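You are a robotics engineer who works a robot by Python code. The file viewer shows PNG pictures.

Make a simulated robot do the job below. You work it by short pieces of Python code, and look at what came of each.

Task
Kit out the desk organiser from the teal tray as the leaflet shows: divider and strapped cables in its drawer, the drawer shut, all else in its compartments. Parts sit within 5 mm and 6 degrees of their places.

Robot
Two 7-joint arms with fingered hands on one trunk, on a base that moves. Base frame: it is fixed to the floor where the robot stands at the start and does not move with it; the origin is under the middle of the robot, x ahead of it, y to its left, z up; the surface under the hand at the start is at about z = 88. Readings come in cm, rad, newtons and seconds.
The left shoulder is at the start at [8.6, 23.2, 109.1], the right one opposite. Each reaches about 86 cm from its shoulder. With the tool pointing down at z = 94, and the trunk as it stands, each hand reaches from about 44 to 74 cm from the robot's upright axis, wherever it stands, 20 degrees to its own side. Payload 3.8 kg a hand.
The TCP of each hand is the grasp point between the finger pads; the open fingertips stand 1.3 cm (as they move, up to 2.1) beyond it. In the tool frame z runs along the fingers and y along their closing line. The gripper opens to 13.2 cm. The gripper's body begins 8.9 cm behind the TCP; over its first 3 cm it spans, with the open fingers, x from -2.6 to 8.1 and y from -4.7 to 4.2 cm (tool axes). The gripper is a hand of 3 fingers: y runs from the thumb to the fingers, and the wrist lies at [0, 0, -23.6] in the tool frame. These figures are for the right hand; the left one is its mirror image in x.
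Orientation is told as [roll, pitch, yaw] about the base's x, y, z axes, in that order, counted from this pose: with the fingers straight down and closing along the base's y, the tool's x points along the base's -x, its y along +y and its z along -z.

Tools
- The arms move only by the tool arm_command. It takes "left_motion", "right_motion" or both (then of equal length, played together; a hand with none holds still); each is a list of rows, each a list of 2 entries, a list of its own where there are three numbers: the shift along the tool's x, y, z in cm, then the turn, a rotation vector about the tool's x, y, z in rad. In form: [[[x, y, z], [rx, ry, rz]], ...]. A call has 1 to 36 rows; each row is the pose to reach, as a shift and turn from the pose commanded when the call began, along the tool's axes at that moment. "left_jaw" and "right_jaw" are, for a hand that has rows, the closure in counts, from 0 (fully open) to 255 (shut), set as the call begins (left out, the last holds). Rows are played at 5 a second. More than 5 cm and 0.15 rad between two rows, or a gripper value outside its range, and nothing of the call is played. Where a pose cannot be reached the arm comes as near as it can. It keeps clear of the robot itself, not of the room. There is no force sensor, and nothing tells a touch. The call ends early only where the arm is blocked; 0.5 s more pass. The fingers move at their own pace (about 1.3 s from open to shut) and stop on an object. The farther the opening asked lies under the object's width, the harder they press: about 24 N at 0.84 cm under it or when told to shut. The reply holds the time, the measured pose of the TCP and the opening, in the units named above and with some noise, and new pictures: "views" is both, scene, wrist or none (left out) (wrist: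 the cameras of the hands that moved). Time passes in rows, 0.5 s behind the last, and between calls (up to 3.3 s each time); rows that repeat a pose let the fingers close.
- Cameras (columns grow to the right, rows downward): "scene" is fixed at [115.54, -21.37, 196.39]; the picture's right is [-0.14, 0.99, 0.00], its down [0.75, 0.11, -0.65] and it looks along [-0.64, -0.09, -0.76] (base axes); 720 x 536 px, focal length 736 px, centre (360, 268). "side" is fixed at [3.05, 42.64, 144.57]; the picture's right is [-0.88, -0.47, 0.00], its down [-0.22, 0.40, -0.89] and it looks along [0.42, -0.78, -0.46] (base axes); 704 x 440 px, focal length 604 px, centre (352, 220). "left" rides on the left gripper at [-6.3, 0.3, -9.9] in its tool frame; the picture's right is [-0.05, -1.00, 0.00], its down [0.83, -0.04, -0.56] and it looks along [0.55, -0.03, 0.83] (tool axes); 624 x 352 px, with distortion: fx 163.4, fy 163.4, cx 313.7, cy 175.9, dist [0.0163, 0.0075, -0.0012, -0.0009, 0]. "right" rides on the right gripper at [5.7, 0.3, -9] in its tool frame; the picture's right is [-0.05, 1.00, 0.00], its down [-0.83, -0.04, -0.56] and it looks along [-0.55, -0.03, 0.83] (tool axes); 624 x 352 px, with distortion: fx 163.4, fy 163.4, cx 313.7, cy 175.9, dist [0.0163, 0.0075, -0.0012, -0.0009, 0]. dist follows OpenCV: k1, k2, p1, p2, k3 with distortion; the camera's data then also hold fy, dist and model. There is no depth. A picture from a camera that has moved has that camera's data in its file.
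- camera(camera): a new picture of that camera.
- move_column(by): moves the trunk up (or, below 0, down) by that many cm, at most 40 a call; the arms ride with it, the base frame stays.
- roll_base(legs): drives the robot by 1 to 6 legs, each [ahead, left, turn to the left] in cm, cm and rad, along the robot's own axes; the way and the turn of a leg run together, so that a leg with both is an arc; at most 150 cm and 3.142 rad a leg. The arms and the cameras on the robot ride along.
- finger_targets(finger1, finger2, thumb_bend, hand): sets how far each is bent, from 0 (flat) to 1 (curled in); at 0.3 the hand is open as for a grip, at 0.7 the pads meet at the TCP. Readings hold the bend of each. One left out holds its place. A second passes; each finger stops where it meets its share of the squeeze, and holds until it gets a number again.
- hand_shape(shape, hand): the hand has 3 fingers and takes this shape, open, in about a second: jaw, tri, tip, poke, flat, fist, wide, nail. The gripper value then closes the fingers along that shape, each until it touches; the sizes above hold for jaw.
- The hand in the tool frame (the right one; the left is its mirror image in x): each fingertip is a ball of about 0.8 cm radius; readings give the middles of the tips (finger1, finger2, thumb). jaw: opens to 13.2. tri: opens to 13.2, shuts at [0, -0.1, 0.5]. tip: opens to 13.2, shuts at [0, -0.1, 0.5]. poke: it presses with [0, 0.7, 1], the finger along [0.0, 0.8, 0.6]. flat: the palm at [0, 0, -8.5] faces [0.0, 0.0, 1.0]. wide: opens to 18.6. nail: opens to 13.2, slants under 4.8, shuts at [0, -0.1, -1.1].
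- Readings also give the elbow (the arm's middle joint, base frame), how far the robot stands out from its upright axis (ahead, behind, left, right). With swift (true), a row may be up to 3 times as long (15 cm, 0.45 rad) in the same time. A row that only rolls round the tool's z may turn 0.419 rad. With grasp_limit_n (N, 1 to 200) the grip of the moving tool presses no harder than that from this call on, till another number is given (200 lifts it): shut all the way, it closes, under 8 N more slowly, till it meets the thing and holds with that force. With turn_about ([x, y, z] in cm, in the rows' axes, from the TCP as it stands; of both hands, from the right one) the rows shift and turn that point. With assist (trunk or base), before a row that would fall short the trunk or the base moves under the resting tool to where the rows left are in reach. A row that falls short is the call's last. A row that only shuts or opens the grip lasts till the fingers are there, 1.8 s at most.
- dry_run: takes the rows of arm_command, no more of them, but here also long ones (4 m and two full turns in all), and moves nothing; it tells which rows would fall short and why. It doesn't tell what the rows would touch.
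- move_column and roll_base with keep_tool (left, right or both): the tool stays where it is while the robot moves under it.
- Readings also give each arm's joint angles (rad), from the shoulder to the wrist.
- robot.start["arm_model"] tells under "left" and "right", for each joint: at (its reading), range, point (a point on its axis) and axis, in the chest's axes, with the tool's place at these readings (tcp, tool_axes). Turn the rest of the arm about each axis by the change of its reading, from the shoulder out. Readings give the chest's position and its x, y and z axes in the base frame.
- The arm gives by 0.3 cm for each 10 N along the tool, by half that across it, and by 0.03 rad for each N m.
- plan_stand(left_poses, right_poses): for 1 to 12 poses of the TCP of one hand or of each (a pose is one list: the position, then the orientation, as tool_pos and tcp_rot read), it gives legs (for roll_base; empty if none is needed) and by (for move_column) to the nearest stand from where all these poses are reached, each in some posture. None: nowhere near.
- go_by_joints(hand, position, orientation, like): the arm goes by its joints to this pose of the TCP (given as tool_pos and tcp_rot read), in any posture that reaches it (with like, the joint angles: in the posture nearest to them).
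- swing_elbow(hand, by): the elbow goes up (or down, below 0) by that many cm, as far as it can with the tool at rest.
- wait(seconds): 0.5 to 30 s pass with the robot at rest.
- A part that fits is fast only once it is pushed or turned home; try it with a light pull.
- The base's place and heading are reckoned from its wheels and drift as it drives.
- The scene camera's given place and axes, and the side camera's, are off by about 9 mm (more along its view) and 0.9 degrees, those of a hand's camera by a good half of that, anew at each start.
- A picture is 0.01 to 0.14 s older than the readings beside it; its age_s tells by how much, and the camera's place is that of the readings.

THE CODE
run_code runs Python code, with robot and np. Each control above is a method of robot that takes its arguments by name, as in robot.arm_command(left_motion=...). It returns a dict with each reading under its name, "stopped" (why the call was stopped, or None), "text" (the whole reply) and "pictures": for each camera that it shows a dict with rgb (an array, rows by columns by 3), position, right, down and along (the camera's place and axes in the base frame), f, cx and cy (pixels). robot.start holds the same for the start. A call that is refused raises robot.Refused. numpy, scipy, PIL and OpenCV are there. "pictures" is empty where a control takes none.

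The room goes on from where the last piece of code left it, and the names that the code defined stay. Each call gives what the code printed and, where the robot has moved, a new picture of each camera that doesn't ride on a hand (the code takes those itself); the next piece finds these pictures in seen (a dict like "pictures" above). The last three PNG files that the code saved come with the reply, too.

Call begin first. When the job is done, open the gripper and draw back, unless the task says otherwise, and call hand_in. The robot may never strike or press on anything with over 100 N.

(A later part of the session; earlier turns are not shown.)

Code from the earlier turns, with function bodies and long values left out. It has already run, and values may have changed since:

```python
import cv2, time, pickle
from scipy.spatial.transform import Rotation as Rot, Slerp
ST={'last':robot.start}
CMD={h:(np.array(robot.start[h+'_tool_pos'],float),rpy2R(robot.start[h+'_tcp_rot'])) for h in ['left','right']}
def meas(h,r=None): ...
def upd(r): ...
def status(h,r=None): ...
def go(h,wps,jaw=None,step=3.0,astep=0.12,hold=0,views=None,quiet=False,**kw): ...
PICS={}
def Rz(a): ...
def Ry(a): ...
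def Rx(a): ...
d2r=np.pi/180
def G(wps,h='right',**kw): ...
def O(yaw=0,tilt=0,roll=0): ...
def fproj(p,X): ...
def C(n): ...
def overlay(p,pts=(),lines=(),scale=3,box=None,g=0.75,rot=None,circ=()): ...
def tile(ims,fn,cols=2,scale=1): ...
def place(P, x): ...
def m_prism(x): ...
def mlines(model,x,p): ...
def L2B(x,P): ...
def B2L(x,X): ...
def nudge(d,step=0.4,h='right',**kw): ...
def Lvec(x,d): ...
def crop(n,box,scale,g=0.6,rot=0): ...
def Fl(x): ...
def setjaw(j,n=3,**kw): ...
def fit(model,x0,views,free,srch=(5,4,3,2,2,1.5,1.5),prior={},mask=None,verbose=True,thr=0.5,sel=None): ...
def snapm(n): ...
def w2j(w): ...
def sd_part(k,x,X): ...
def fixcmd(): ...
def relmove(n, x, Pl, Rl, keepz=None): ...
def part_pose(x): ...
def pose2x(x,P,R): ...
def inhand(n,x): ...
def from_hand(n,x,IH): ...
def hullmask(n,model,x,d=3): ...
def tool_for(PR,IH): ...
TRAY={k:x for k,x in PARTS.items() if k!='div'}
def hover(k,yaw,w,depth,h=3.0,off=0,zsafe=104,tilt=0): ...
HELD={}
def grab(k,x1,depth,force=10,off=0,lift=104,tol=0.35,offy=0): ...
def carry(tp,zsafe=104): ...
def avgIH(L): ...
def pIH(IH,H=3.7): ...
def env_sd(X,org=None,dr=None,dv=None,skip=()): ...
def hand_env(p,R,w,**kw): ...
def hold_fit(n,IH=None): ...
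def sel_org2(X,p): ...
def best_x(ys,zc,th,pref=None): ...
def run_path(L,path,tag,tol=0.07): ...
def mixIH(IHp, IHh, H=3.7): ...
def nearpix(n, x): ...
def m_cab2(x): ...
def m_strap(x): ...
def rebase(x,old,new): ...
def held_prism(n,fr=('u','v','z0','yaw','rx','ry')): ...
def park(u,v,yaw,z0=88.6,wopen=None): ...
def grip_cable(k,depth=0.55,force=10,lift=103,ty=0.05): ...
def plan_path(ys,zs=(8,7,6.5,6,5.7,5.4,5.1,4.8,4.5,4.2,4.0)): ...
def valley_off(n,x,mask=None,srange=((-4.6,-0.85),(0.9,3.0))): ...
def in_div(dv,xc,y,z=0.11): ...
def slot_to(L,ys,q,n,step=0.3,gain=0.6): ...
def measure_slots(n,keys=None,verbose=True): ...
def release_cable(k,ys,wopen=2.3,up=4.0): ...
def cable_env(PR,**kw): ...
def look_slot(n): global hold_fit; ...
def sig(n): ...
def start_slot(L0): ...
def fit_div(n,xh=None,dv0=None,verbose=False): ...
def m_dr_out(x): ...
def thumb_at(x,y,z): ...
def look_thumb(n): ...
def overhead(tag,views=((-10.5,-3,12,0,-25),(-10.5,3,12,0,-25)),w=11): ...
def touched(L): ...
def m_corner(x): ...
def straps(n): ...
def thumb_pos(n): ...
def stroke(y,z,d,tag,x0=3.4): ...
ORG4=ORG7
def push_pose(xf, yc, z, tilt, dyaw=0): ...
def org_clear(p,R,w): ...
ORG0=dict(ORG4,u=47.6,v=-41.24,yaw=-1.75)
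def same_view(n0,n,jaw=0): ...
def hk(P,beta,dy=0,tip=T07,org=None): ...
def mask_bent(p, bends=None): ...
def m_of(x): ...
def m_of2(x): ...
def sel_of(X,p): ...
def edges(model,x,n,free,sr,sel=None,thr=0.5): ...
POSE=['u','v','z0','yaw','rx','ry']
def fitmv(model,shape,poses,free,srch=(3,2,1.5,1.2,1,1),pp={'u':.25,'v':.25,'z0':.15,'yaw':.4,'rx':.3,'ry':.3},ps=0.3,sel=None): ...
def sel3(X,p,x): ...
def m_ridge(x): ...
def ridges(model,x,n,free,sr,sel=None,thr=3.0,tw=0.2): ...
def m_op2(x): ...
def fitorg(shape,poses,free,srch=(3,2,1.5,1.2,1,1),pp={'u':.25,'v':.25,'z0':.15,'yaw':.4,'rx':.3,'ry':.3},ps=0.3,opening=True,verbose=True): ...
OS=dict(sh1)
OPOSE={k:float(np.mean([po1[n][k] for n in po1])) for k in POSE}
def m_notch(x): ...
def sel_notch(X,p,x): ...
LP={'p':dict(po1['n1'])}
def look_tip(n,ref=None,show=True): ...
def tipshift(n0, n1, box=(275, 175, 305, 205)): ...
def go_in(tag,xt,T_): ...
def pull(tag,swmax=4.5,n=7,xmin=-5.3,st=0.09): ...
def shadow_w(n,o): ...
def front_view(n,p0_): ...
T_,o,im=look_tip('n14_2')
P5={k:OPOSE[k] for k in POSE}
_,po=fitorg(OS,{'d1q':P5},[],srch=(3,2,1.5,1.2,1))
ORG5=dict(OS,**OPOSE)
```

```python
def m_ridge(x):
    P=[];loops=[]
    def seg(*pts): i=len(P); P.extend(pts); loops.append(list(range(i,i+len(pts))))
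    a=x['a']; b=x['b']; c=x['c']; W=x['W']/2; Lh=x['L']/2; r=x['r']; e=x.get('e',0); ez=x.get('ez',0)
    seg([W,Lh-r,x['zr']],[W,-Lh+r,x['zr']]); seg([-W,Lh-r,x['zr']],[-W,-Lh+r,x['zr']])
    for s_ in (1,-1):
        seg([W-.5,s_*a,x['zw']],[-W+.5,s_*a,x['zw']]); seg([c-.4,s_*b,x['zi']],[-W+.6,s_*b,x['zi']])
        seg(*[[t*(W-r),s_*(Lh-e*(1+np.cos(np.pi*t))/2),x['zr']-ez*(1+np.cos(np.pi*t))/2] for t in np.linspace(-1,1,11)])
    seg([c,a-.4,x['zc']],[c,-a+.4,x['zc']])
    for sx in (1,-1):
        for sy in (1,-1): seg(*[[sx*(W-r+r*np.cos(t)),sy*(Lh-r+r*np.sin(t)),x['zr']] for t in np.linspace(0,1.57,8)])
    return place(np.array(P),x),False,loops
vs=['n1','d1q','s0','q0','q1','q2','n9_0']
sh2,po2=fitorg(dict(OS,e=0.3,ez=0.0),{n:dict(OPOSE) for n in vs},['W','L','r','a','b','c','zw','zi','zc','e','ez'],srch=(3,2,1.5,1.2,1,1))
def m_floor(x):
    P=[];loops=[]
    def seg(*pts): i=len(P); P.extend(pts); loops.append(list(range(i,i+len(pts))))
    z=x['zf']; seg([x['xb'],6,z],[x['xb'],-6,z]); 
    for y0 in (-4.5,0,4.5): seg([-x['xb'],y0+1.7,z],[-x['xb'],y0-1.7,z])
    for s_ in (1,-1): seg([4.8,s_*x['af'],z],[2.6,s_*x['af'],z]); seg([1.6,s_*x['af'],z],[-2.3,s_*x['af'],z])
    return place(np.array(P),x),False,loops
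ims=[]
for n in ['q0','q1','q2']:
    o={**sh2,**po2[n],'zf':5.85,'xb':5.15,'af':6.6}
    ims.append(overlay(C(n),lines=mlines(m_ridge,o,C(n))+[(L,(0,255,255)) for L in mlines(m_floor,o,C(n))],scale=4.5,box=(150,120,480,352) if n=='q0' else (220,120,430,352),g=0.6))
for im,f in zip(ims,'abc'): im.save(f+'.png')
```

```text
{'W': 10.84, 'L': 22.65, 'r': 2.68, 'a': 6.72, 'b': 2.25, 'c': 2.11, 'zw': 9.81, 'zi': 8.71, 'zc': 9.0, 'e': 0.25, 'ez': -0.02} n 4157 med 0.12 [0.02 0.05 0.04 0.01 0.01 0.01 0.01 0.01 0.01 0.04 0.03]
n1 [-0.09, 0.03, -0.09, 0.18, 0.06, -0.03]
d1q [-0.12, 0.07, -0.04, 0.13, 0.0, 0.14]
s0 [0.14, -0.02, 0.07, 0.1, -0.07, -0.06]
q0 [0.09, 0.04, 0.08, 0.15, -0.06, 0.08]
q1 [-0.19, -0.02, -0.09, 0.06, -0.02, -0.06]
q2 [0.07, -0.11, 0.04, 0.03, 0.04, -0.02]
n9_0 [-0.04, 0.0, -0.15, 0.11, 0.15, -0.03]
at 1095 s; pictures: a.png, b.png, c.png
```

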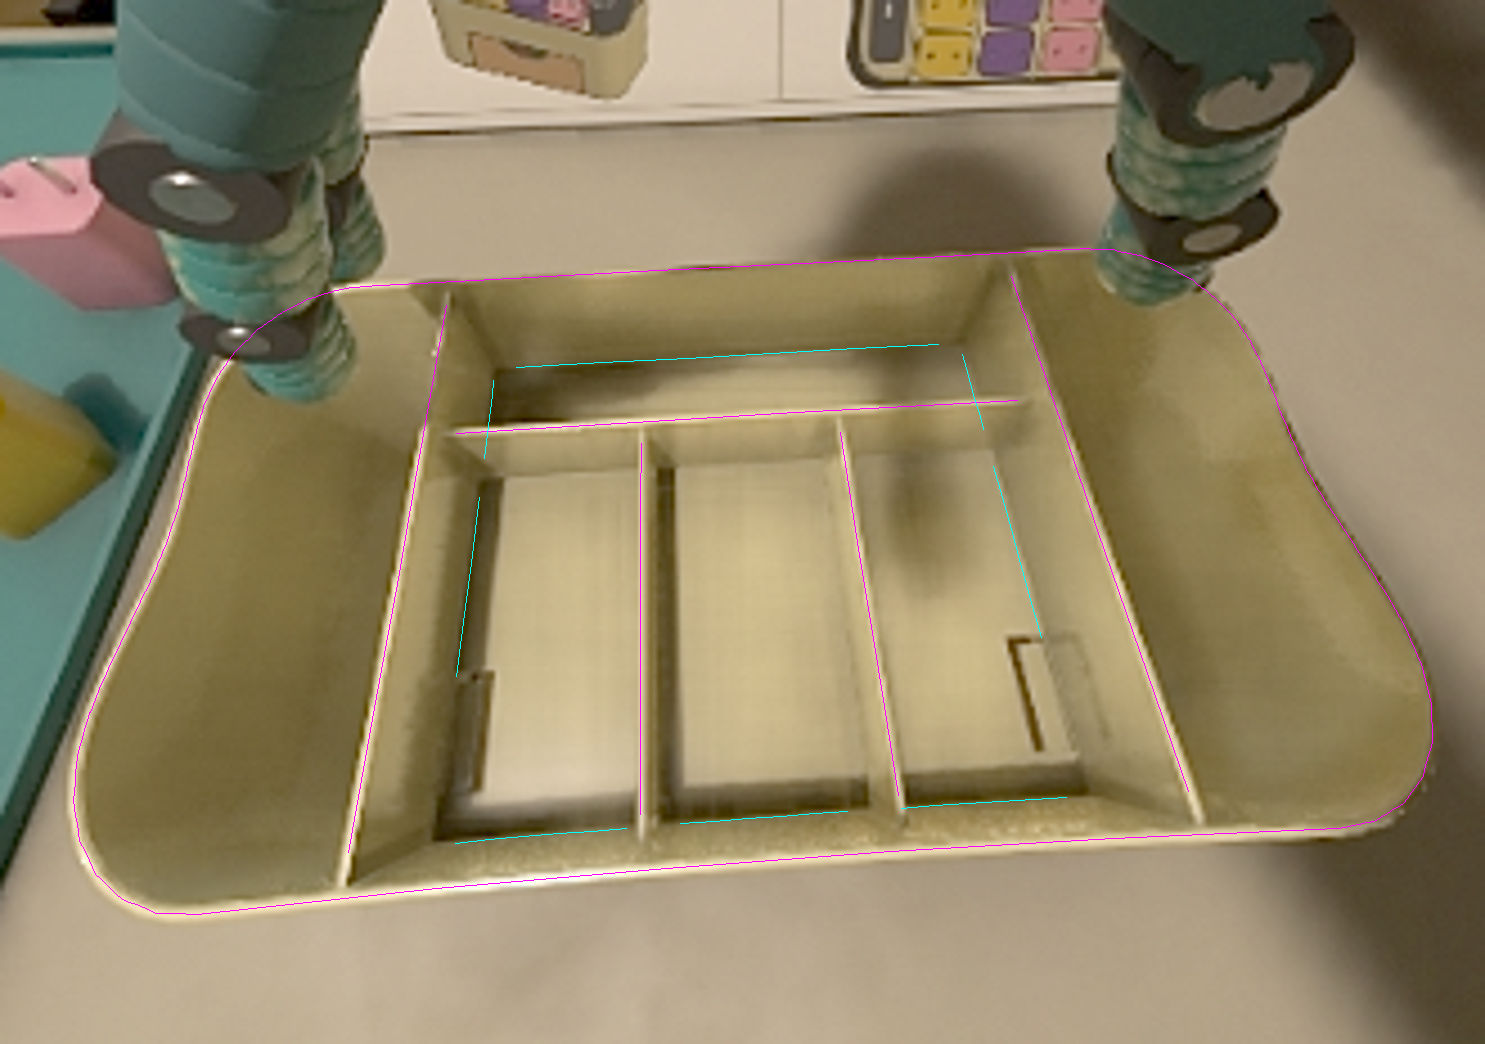

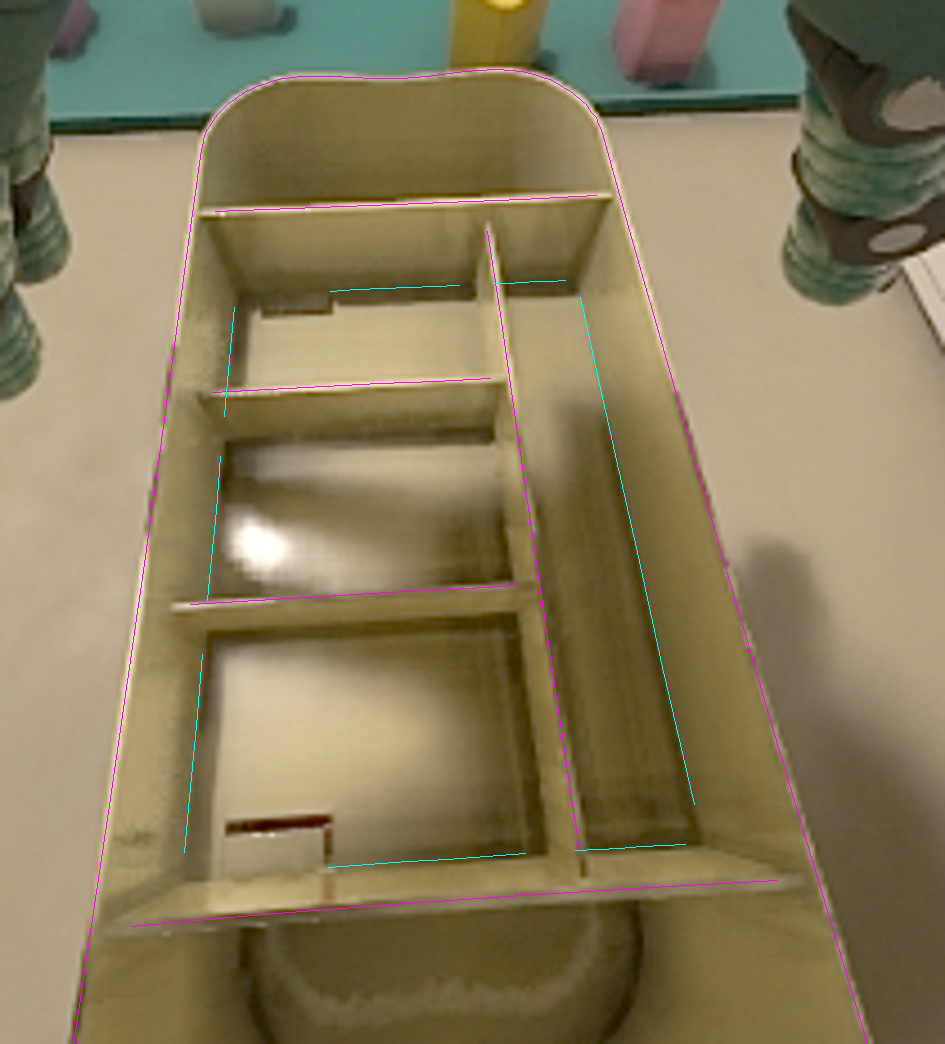

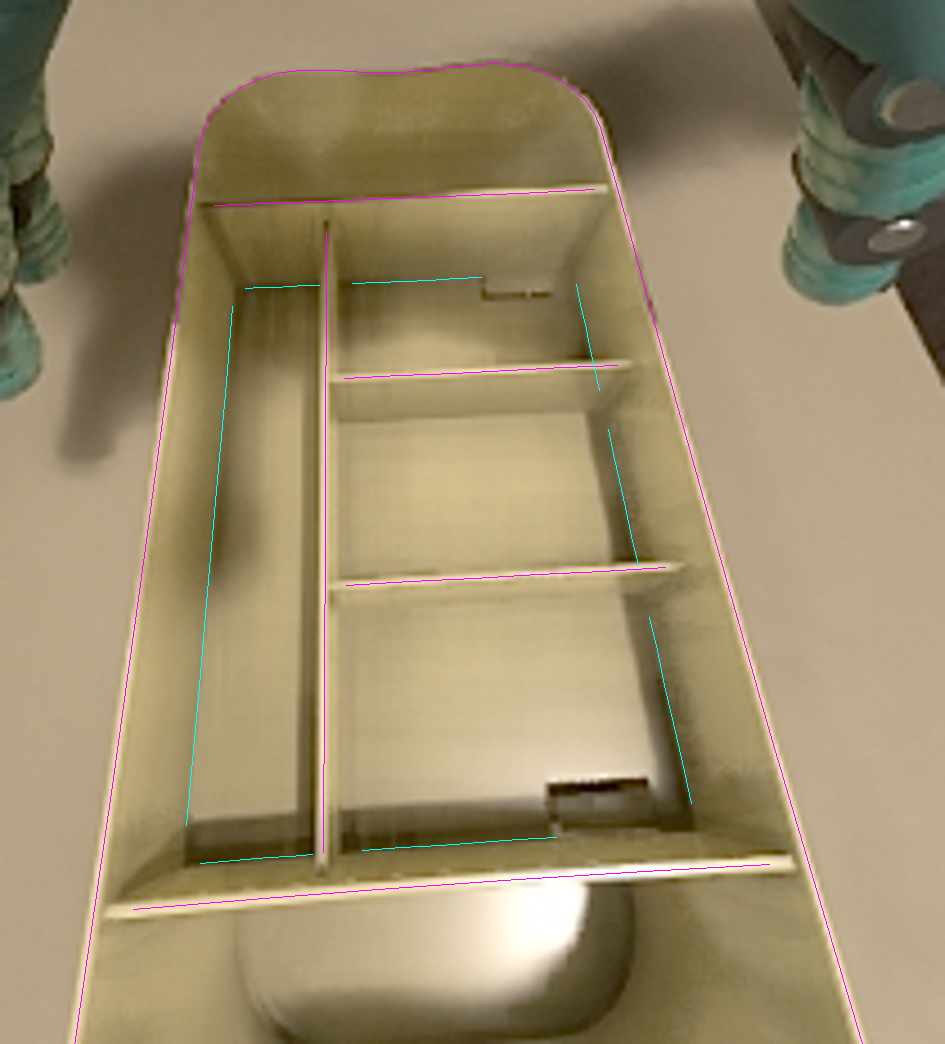

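```python
OS=dict(sh2); OPOSE={k:float(np.mean([po2[n][k] for n in ['s0','q0','q1','q2','d1q']])) for k in POSE}; OPOSE['rx']=OPOSE['ry']=0.0; print(OPOSE)
ORG5=dict(OS,**OPOSE); ZF=5.85
INO={}   # parts placed in the organiser: name -> local pose dict (x,y,z,yaw,rx,ry)
def loc2x(k,l,o,base):
    Po,Ro=part_pose(o); R=Ro@Rz(l['yaw']*d2r)@Ry(l.get('ry',0)*d2r)@Rx(l.get('rx',0)*d2r)
    return pose2x(base,Po+Ro@np.array([l['x'],l['y'],l['z']]),R)
def x2loc(xp,o):
    Po,Ro=part_pose(o); P,R=part_pose(xp); t=Ro.T@(P-Po); e=Rot.from_matrix(Ro.T@R).as_euler('ZYX')/d2r
    top=Ro.T@(P+R@[0,0,xp['H']]-Po)
    return dict(x=t[0],y=t[1],z=t[2],yaw=e[0],ry=e[1],rx=e[2],tx=top[0],ty=top[1])
def pl(l): return ' '.join(f"{k}={l[k]:.2f}" for k in('x','y','z','yaw','tx','ty') if k in l)
DIMS={k:dict(v) for k,v in TRAY.items()}
def ischarger(k): return k[:-1] in('pink','yellow','purple')
def pinmask(n,k,xp):
    m=np.zeros((352,624),np.uint8)
    if ischarger(k):
        for s_ in (1,-1):
            uv=fproj(C(n),place(np.array([[s_*0.95,0,xp['H']],[s_*0.95,0,xp['H']+1.7]]),xp))[0]
            cv2.line(m,tuple(np.round(uv[0]).astype(int)),tuple(np.round(uv[1]).astype(int)),1,int(np.ceil(0.5*163/np.linalg.norm(L2B(xp,[0,0,xp['H']+1])-C(n)['position'])))+4)
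    return m>0
def fit_org_view(n,extra=None,wide=False):
    p=PICS[n]; m0=p['mask'].copy(); m=m0.copy()
    for k,l in INO.items():
        xp=loc2x(k,l,ORG5,DIMS[k]); m|=hullmask(n,m_prism,dict(xp,z0=xp['z0']+max(0,8.6-l['z']),H=xp['H']-max(0,8.6-l['z'])),2)|pinmask(n,k,xp)
    if extra is not None: m|=extra
    p['mask']=m
    _,po=fitorg(OS,{n:dict(OPOSE)},[],srch=(4,3,2,1.5,1.2,1) if wide else (2.5,2,1.5,1.2,1),verbose=False,opening=False,pp={'u':.2,'v':.2,'z0':.1,'yaw':.3,'rx':.15,'ry':.15})
    p['mask']=m0
    return {**OS,**po[n]}
x1,im=hover('case3',-0.2,4.6,0.7)
im.save('a.png')
```

```text
{'u': 48.232415212292516, 'v': -41.01253443458407, 'z0': 87.9500375393328, 'yaw': -1.4216836853527455, 'rx': 0.0, 'ry': 0.0}
clearance {'yellow1': 4.64, 'pink1': 5.7, 'case1': 7.68}
{'u': 41.44, 'v': -14.55, 'yaw': -0.36} n 198 med 0.17 sd [0.02 0.01 0.75]
case3 moved by [-0.04, -0.06, -0.14] tcp in part [-0.08 -0.03  8.19] -0.02  0.04  0.05] rot_err [0.001, -0.003, -0.001] w 4.59 q [1.707, 1.37, -0.991, 2.26, 1.808, -1.66, -0.183] elb [12.93, -52.74, 117.09] stopped None
at 1100 s; pictures: scene, side, a.png
```

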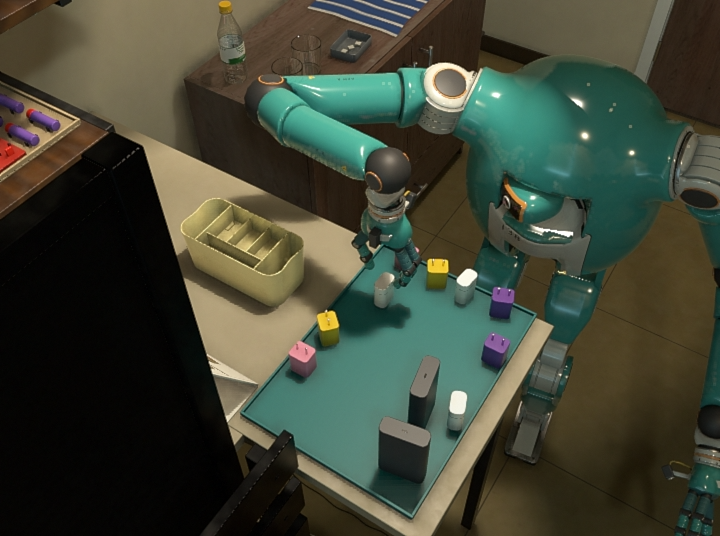

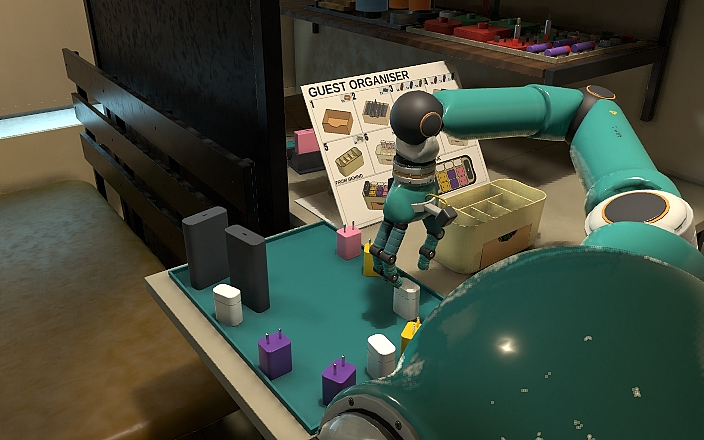

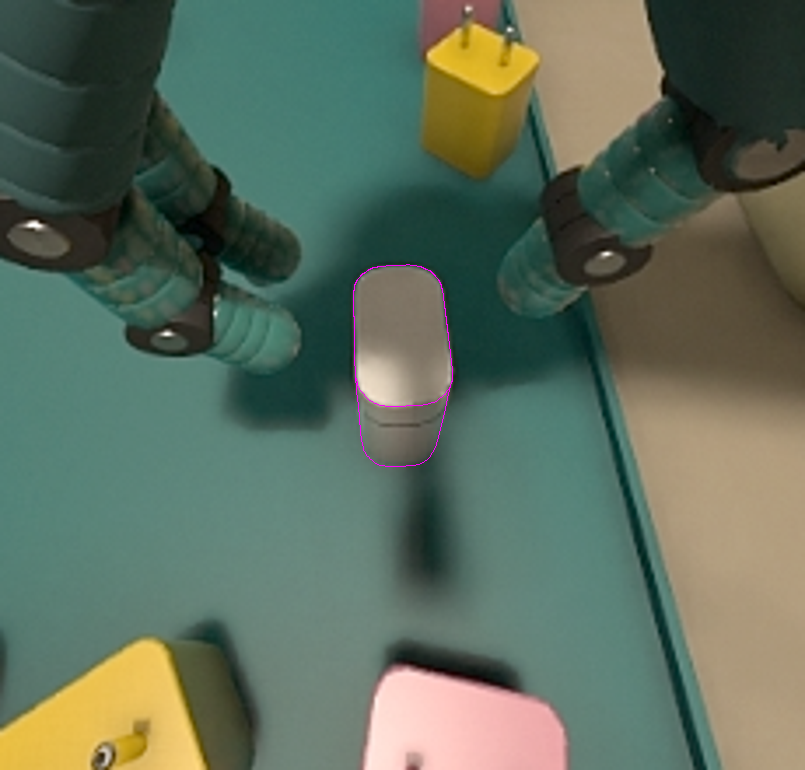

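```python
ims=grab('case3',x1,0.7,force=8,lift=106)
print(pIH(HELD['IH'],5.45),'|',pIH(HELD['IHg'],5.45),ST['last']['right_fingertips'])
tile(ims,'a.png')
```

```text
{'u': 41.5, 'v': -14.49, 'yaw': -0.45} n 196 med 0.18 sd [0.02 0.01 0.66]
case3 moved by [0.06, 0.06, -0.09] tcp in part [ 0.09 -0.09  5.29] 0.07 -0.15  0.09] rot_err [-0.001, -0.004, 0.001] w 4.59 q [1.644, 1.36, -1.021, 2.276, 1.731, -1.616, -0.185] elb [13.17, -52.86, 115.8] stopped None
width 2.14
{'u': 41.55, 'v': -14.51, 'z0': 100.73, 'yaw': 0.92, 'rx': -0.75, 'ry': -0.95} n 141 med 0.2 sd [0.04 0.04 0.06 1.09 0.45 0.38]
in hand [-0.02  0.06  5.34] moved [-0.12 -0.02  0.05] [ 0.74 -0.86 -1.44] w 2.14
bottom [-0.02  0.06  5.34] top [ 0.05  0.14 -0.11] rot [-0.8 -0.7  1.3] | bottom [0.1  0.09 5.29] top [ 0.09  0.09 -0.16] rot [-0.   0.1 -0.2] [[1.15, 1.83, 0.51], [-1.14, 1.95, 0.48], [-0.01, -1.93, 0.37]]
at 1108 s; pictures: scene, side, a.png
```

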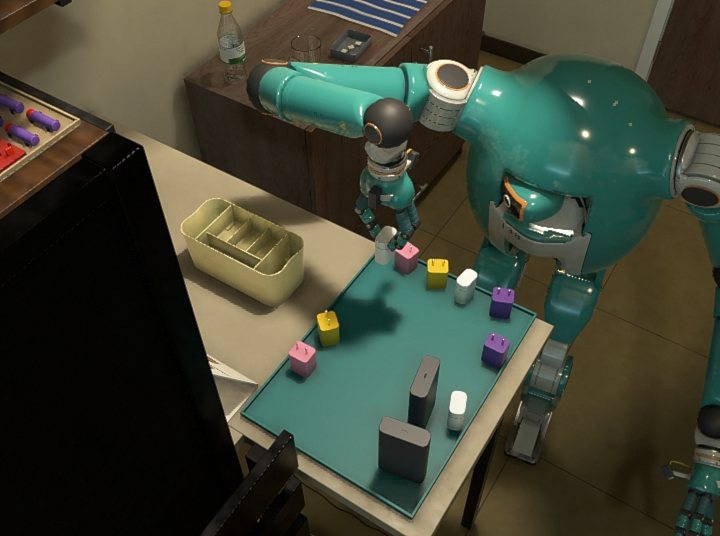

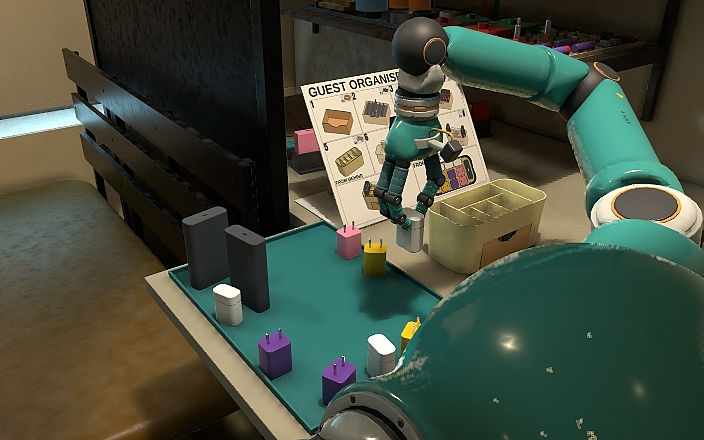

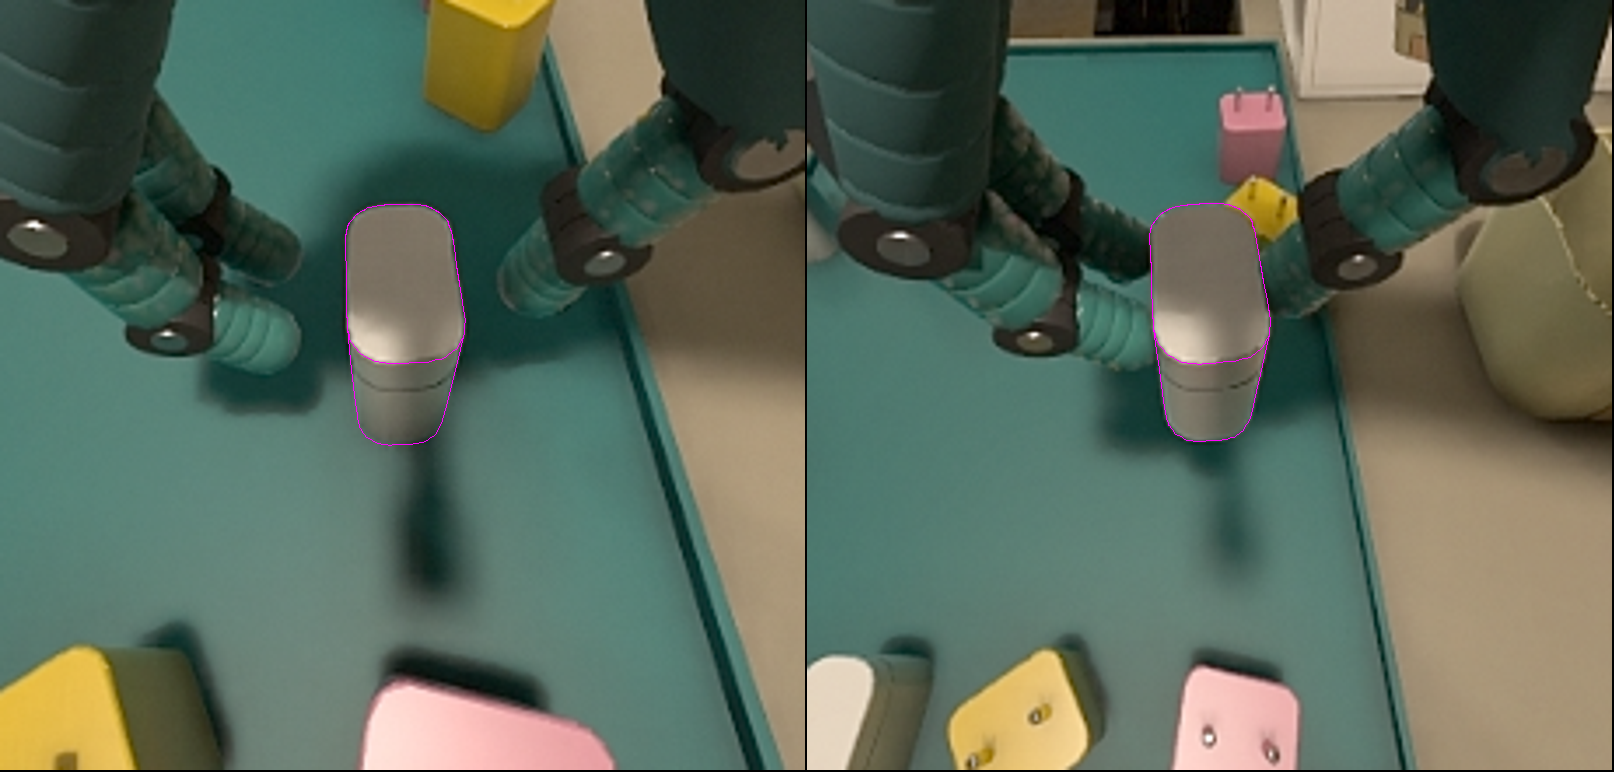

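```python
LK={}
def look_place(n,upd_ih=True,box=(205,110,425,320),fr=('u','v','z0','yaw','rx','ry'),zvis=None):
    k=HELD['k']; p=snapm(n); x0=from_hand(n,HELD['x'],HELD['IH'])
    o=fit_org_view(n,hullmask(n,m_prism,x0)|pinmask(n,k,x0))
    hm=p['mask']; m=hm|pinmask(n,k,x0); cam=B2L(o,C(n)['position'])
    def selp(X,p_):
        L=B2L(o,X); ok=np.ones(len(L),bool)
        for s_ in (1,-1):   # hidden by the main walls, the rim or the inner walls
            for ax_,c_,zt in [(1,s_*6.72,9.9),(0,s_*5.42,10.15),(1,s_*11.2,10.15)]:
                t=(c_-cam[ax_])/(L[:,ax_]-cam[ax_]+1e-9); ok&=~((t>0)&(t<1)&(cam[2]+t*(L[:,2]-cam[2])<zt))
            t=(s_*2.25-cam[1])/(L[:,1]-cam[1]+1e-9); Q=cam+t[:,None]*(L-cam); ok&=~((t>0)&(t<1)&(Q[:,2]<8.8)&(Q[:,0]<2.1))
        t=(2.11-cam[0])/(L[:,0]-cam[0]+1e-9); Q=cam+t[:,None]*(L-cam); ok&=~((t>0)&(t<1)&(Q[:,2]<9.1)&(abs(Q[:,1])<6.7))
        for kk,l in INO.items():
            if kk==k: continue
            xp=loc2x(kk,l,o,DIMS[kk]); cw=C(n)['position']
            for t in np.linspace(0.55,0.98,24): ok&=sd_part(kk,xp,cw+t*(X-cw))>0.08
        return ok
    p['mask']=m
    xh=fit(m_prism,x0,[n],list(fr),srch=(2.5,2,1.5,1.2),verbose=False,prior={'u':0.3,'v':0.3,'z0':0.08,'rx':1.5,'ry':1.5,'yaw':1.0},sel=selp)
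    p['mask']=hm
    IH=inhand(n,xh); l=x2loc(xh,o); l0=x2loc(x0,o); d=IH[0]-HELD['IH'][0]; dt=(IH[0]+IH[1]@[0,0,xh['H']])-(HELD['IH'][0]+HELD['IH'][1]@[0,0,xh['H']])
    print(n,pl(l),'| slip bottom',d.round(2),'top',dt.round(2),'w',p['st']['right_gripper_width'],'| org',[round(o[a]-OPOSE[a],2) for a in('u','v','z0','yaw')],'err',(meas('right')[0]-CMD['right'][0]).round(2))
    LK.update(n=n,o=o,xh=xh,IH=IH,l=l,l0=l0,slip=d,slipt=dt)
    return overlay(C(n),lines=[(L,(255,0,255)) for L in mlines(m_prism,xh,C(n))]+[(L,(0,255,255)) for L in mlines(m_ridge,o,C(n))],scale=3.6,box=box,g=0.65)
def tool_target(x,y,z,yaw,o=None,IH=None):
    Po,Ro=part_pose(o or ORG5); return tool_for((Po+Ro@np.array([x,y,z]),Ro@Rz(yaw*d2r)),IH or HELD['IH'])
def servo(x,y,z,yaw,gain=0.7,step=0.4,maxd=0.8,rot=True):
    # planned change is played in full, the measured error with the gain
    Pl,Rl=tool_target(x,y,z,yaw,LK['o']); pn,Rn=relmove(LK['n'],None,Pl,Rl); pc,Rc=CMD['right']
    if 'tgt' in LK:
        pp,Rp=tool_target(*LK['tgt']); pq,Rq=tool_target(x,y,z,yaw); pf=pc+pq-pp; Rf=Rq@Rp.T@Rc
        e=pn-pf; rv=Rot.from_matrix(Rn@Rf.T).as_rotvec(); assert np.linalg.norm(e)<maxd and np.linalg.norm(rv)<0.12,(e,rv)
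        pn=pf+gain*e; Rn=Rot.from_rotvec(gain*rv*rot).as_matrix()@Rf
    assert np.linalg.norm(pn-pc)<7
    go('right',[(pn,Rn)],step=step,astep=0.03,quiet=True); LK['tgt']=(x,y,z,yaw)
def start_place(x,y,z,yaw,zsafe=106):
    carry(tool_target(x,y,z,yaw),zsafe); LK.clear(); LK['tgt']=(x,y,z,yaw)
HELD['IH']=avgIH([HELD['IH'],HELD['IH'],HELD['IHg']])
start_place(3.55,-4.1,11.2,-90)
im=look_place('a0'); im.save('a.png'); print(status('right'))
```

```text
a0 x=3.37 y=-4.15 z=11.11 yaw=-90.07 tx=3.39 ty=-4.12 | slip bottom [-0.04 -0.02  0.02] top [-0.02  0.02  0.02] w 2.14 | org [0.09, -0.09, 0.1, -0.06] err [-0.07 -0.09 -0.02]
right t=1113.6 pos [ 29.17 -62.15 104.45] err [-0.07 -0.09 -0.02] rot_err [-0.004, -0.002, -0.002] w 2.14 q [1.587, 1.752, -0.965, 1.447, 1.787, -1.789, 0.258] elb [0.93, -54.05, 120.68] stopped None
at 1114 s; pictures: scene, side, a.png
```

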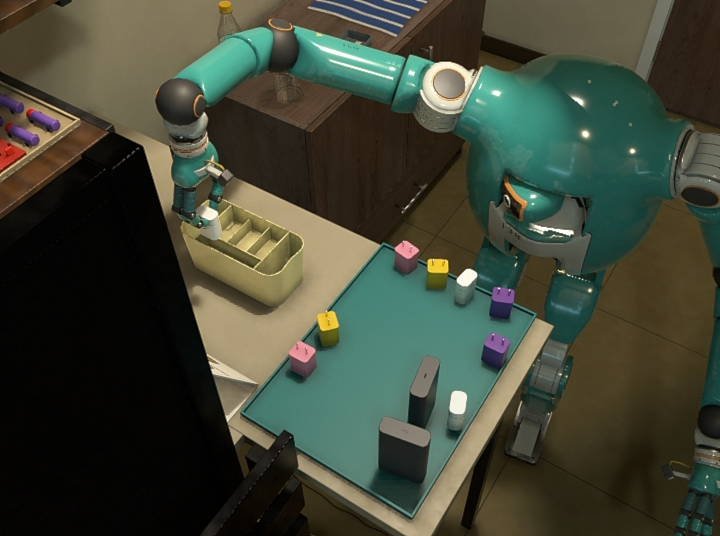

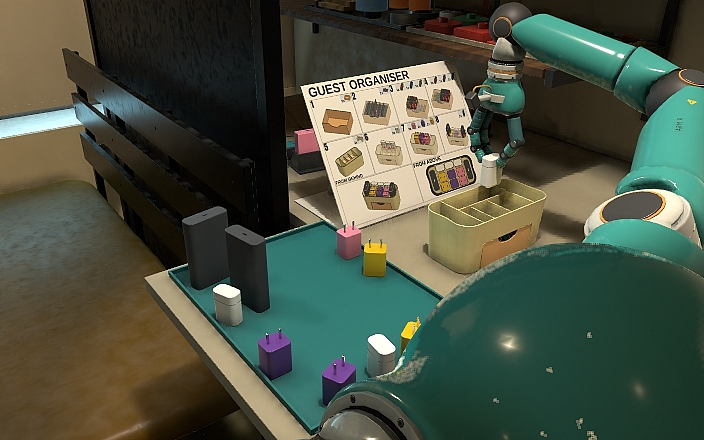

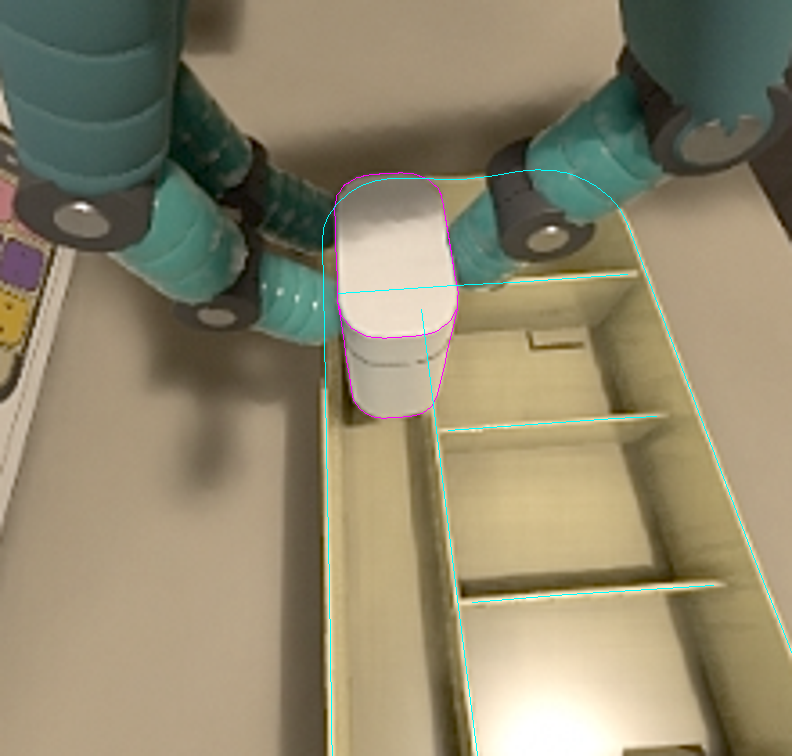

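```python
def run_down(tag,path,yaw,tol=0.16,**kw):
    ims=[]
    for i,(x_,y_,z_) in enumerate(path):
        servo(x_,y_,z_,yaw,**kw); ims.append(look_place(f'{tag}{i}'))
        if np.abs(LK['slip'][:2]).max()>tol or abs(LK['slipt'][2])>0.16 or max(abs(LK['l']['x']-x_),abs(LK['l']['y']-y_))>0.25: print('CHECK'); break
    tile(ims[-4:],'a.png',cols=2)
run_down('a1_',[(3.62,-4.1,10.4),(3.7,-4.15,9.4),(3.74,-4.2,8.4),(3.68,-4.4,7.2)],-90)
```

```text
a1_0 x=3.54 y=-4.11 z=10.30 yaw=-89.81 tx=3.58 ty=-4.11 | slip bottom [-0.05 -0.02  0.03] top [-0.02  0.03  0.03] w 2.14 | org [0.14, 0.0, -0.06, -0.04] err [-0.06 -0.2  -0.11]
a1_1 x=3.68 y=-4.06 z=9.42 yaw=-89.83 tx=3.62 ty=-4.14 | slip bottom [0.03 0.03 0.03] top [-0.02 -0.03  0.03] w 2.14 | org [0.11, -0.15, 0.1, -0.07] err [ 0.03 -0.02  0.05]
a1_2 x=3.74 y=-4.21 z=8.44 yaw=-89.73 tx=3.68 ty=-4.23 | slip bottom [0.03 0.03 0.04] top [-0.03 -0.03  0.04] w 2.14 | org [0.09, -0.08, 0.04, -0.09] err [-0.18 -0.19  0.04]
a1_3 x=3.72 y=-4.37 z=7.16 yaw=-89.83 tx=3.69 ty=-4.42 | slip bottom [0.   0.01 0.04] top [-0.03 -0.01  0.04] w 2.19 | org [0.13, -0.13, 0.02, -0.03] err [-0.17 -0.04 -0.07]
at 1120 s; pictures: scene, side, a.png
```

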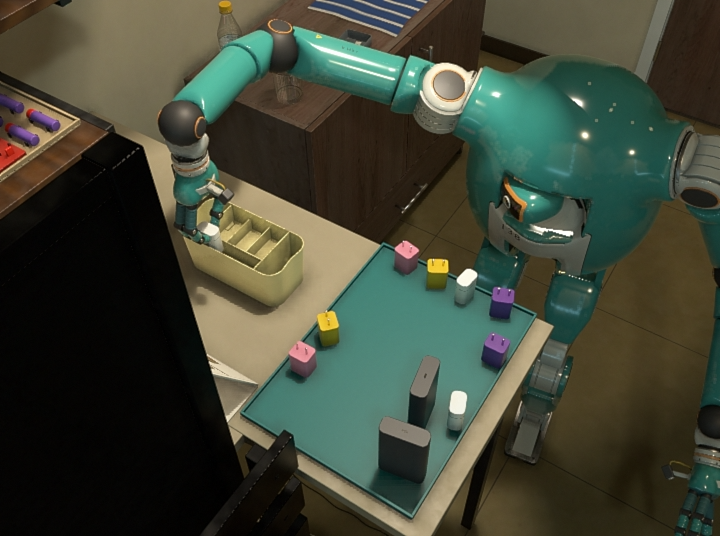

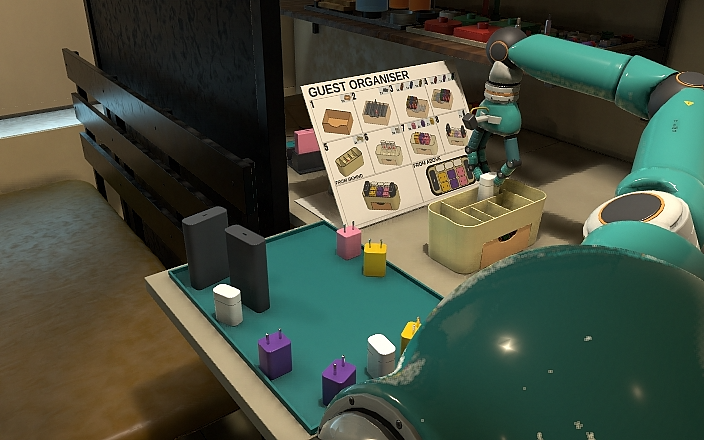

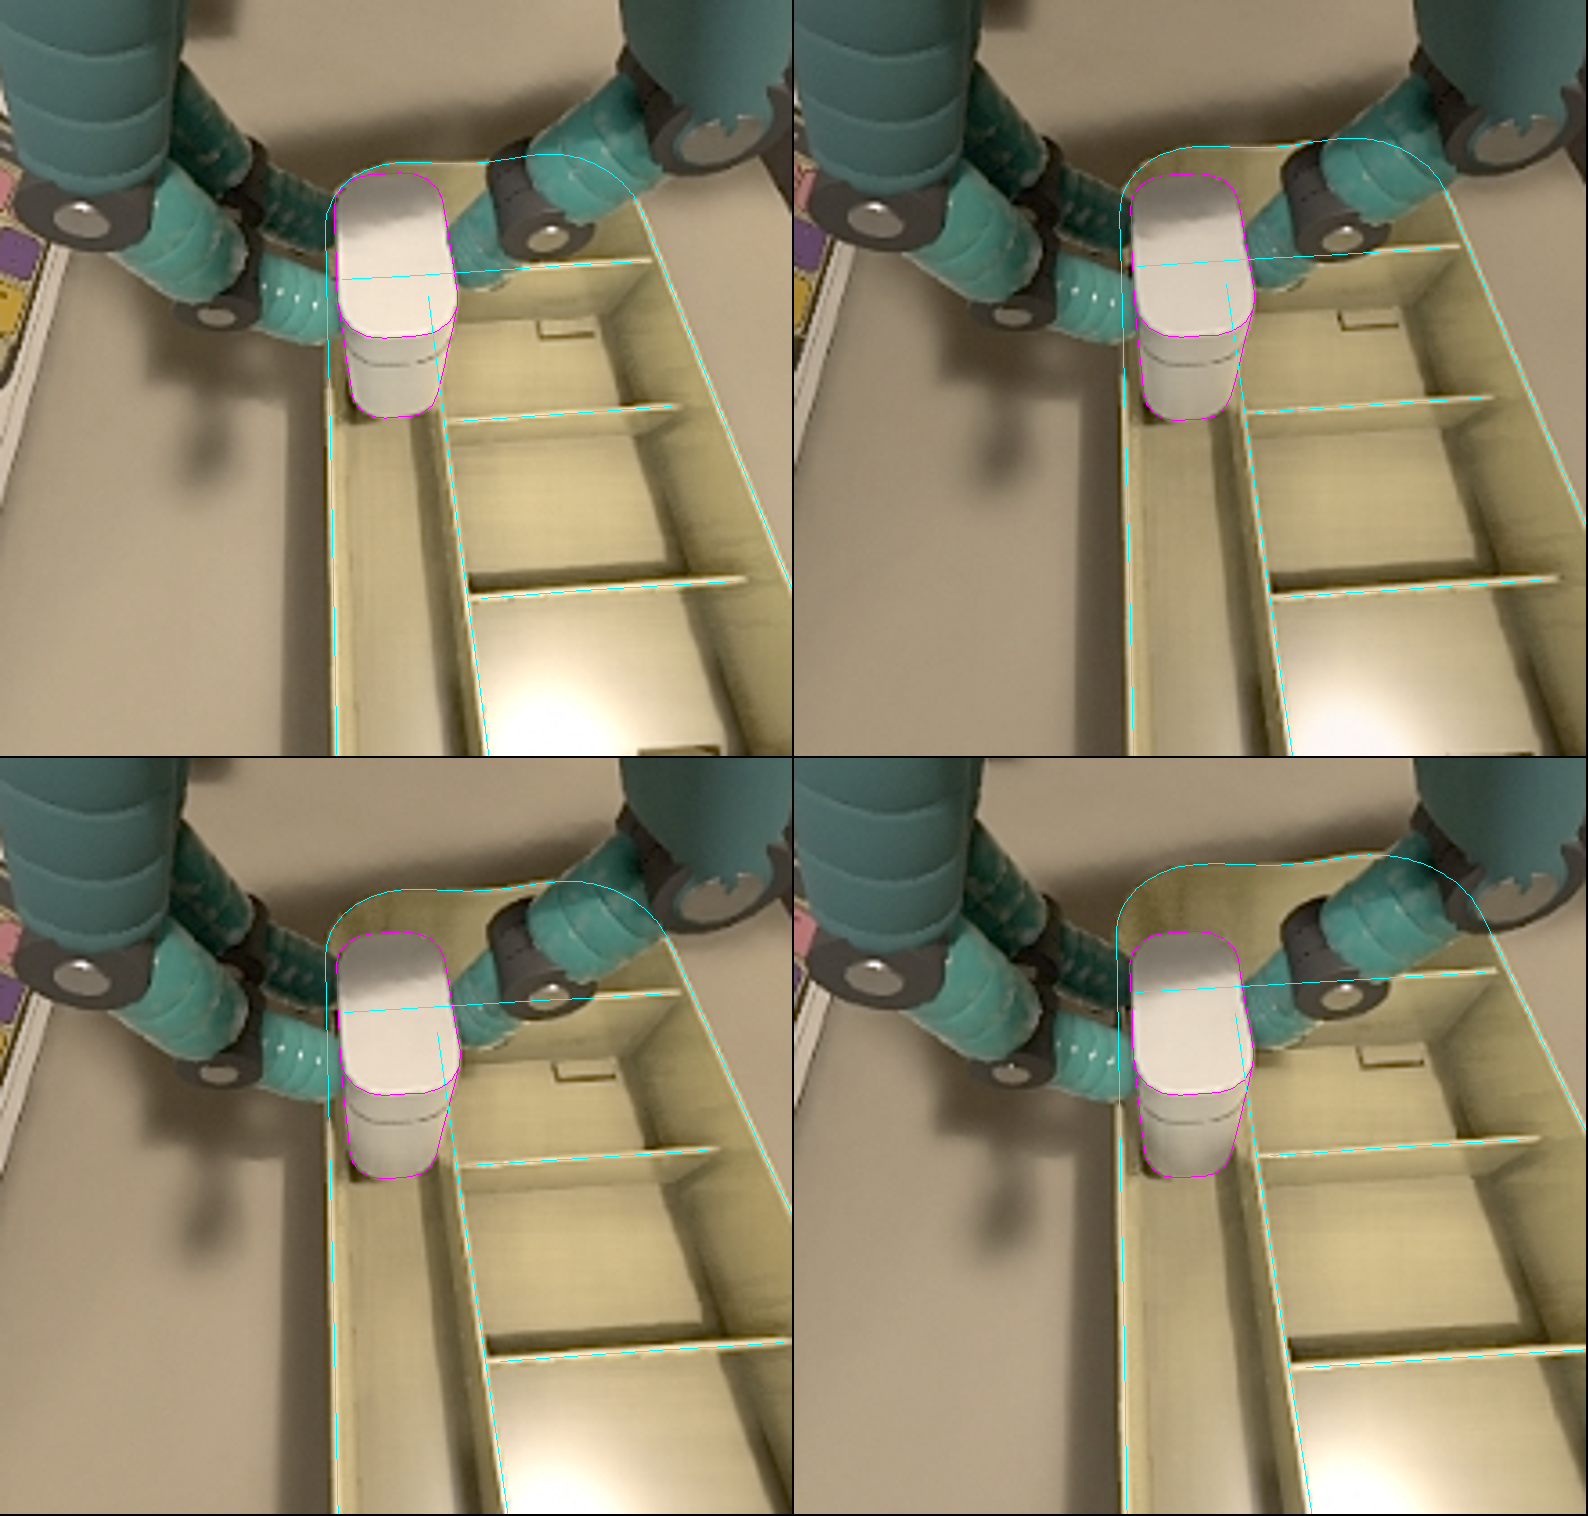

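```python
def measure_part(k,n,l0=None,o=None,fr=['u','v','yaw'],prior={'u':.3,'v':.3,'yaw':2,'z0':.1,'rx':1.5,'ry':1.5}):
    l0=l0 or INO[k]; p=PICS[n]
    if o is None: o=fit_org_view(n)
    x0=loc2x(k,l0,o,DIMS[k]); hm=p['mask']; cw=C(n)['position']; cam=B2L(o,cw)
    def selp(X,p_):
        L=B2L(o,X); ok=np.ones(len(L),bool)
        for s_ in (1,-1):
            for ax_,c_,zt in [(1,s_*6.72,9.9),(0,s_*5.42,10.15),(1,s_*11.2,10.15)]:
                t=(c_-cam[ax_])/(L[:,ax_]-cam[ax_]+1e-9); ok&=~((t>0)&(t<1)&(cam[2]+t*(L[:,2]-cam[2])<zt))
            t=(s_*2.25-cam[1])/(L[:,1]-cam[1]+1e-9); Q=cam+t[:,None]*(L-cam); ok&=~((t>0)&(t<1)&(Q[:,2]<8.8)&(Q[:,0]<2.1))
        t=(2.11-cam[0])/(L[:,0]-cam[0]+1e-9); Q=cam+t[:,None]*(L-cam); ok&=~((t>0)&(t<1)&(Q[:,2]<9.1)&(abs(Q[:,1])<6.7))
        for kk,l in INO.items():
            if kk==k: continue
            xp=loc2x(kk,l,o,DIMS[kk])
            for t in np.linspace(0.5,0.985,40): ok&=sd_part(kk,xp,cw+t*(X-cw))>0.08
        return ok
    p['mask']=hm|pinmask(n,k,x0)
    xh=fit(m_prism,x0,[n],fr,srch=(3,2,1.5,1.2),verbose=False,prior=prior,sel=selp); p['mask']=hm
    return x2loc(xh,o),xh,o
def release(wopen,zseat=None,up=3.5):
    k=HELD['k']; l=LK['l']; w=ST['last']['right_gripper_width']
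    setjaw(w2j(wopen),6)
    INO[k]=dict(x=l['x'],y=l['y'],z=zseat or ZF,yaw=l['yaw']); TRAY.pop(k,None); HELD['k']=None
    n=k+'_r0'; snapm(n); l1,xh,o=measure_part(k,n,fr=POSE); print('after release',pl(l1))
    i1=overlay(C(n),lines=mlines(m_prism,xh,C(n)),scale=3.6,box=(205,110,425,320),g=0.65)
    nudge([0,0,1.0],0.4); nudge([0,0,up-1],1.0)
    n=k+'_r1'; snapm(n); l2,xh,o=measure_part(k,n); print('from above',pl(l2))
    INO[k].update(x=l2['x'],y=l2['y'],yaw=l2['yaw'])
    tile([i1,overlay(C(n),lines=mlines(m_prism,xh,C(n)),scale=3.6,box=(205,110,425,320),g=0.65)],'b.png')
run_down('a2_',[(3.68,-4.41,6.6),(3.68,-4.41,6.2)],-90,step=0.25)
assert abs(LK['l']['y']+4.4)<0.15 and abs(LK['l']['x']-3.68)<0.15 and LK['l']['z']<6.4
release(3.6)
```

```text
a2_0 x=3.70 y=-4.25 z=6.55 yaw=-89.77 tx=3.67 ty=-4.30 | slip bottom [0.01 0.01 0.04] top [-0.03 -0.02  0.04] w 2.19 | org [0.07, -0.17, -0.02, -0.01] err [-0.06 -0.04 -0.1 ]
a2_1 x=3.67 y=-4.41 z=6.24 yaw=-89.92 tx=3.64 ty=-4.45 | slip bottom [0.   0.02 0.03] top [-0.03 -0.02  0.03] w 2.19 | org [0.13, -0.18, -0.1, -0.14] err [-0.14 -0.06  0.06]
after release x=3.66 y=-4.47 z=5.89 yaw=-89.76 tx=3.65 ty=-4.43
from above x=3.66 y=-4.44 z=5.85 yaw=-89.81 tx=3.66 ty=-4.44
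at 1127 s; pictures: scene, side, a.png, b.png
```

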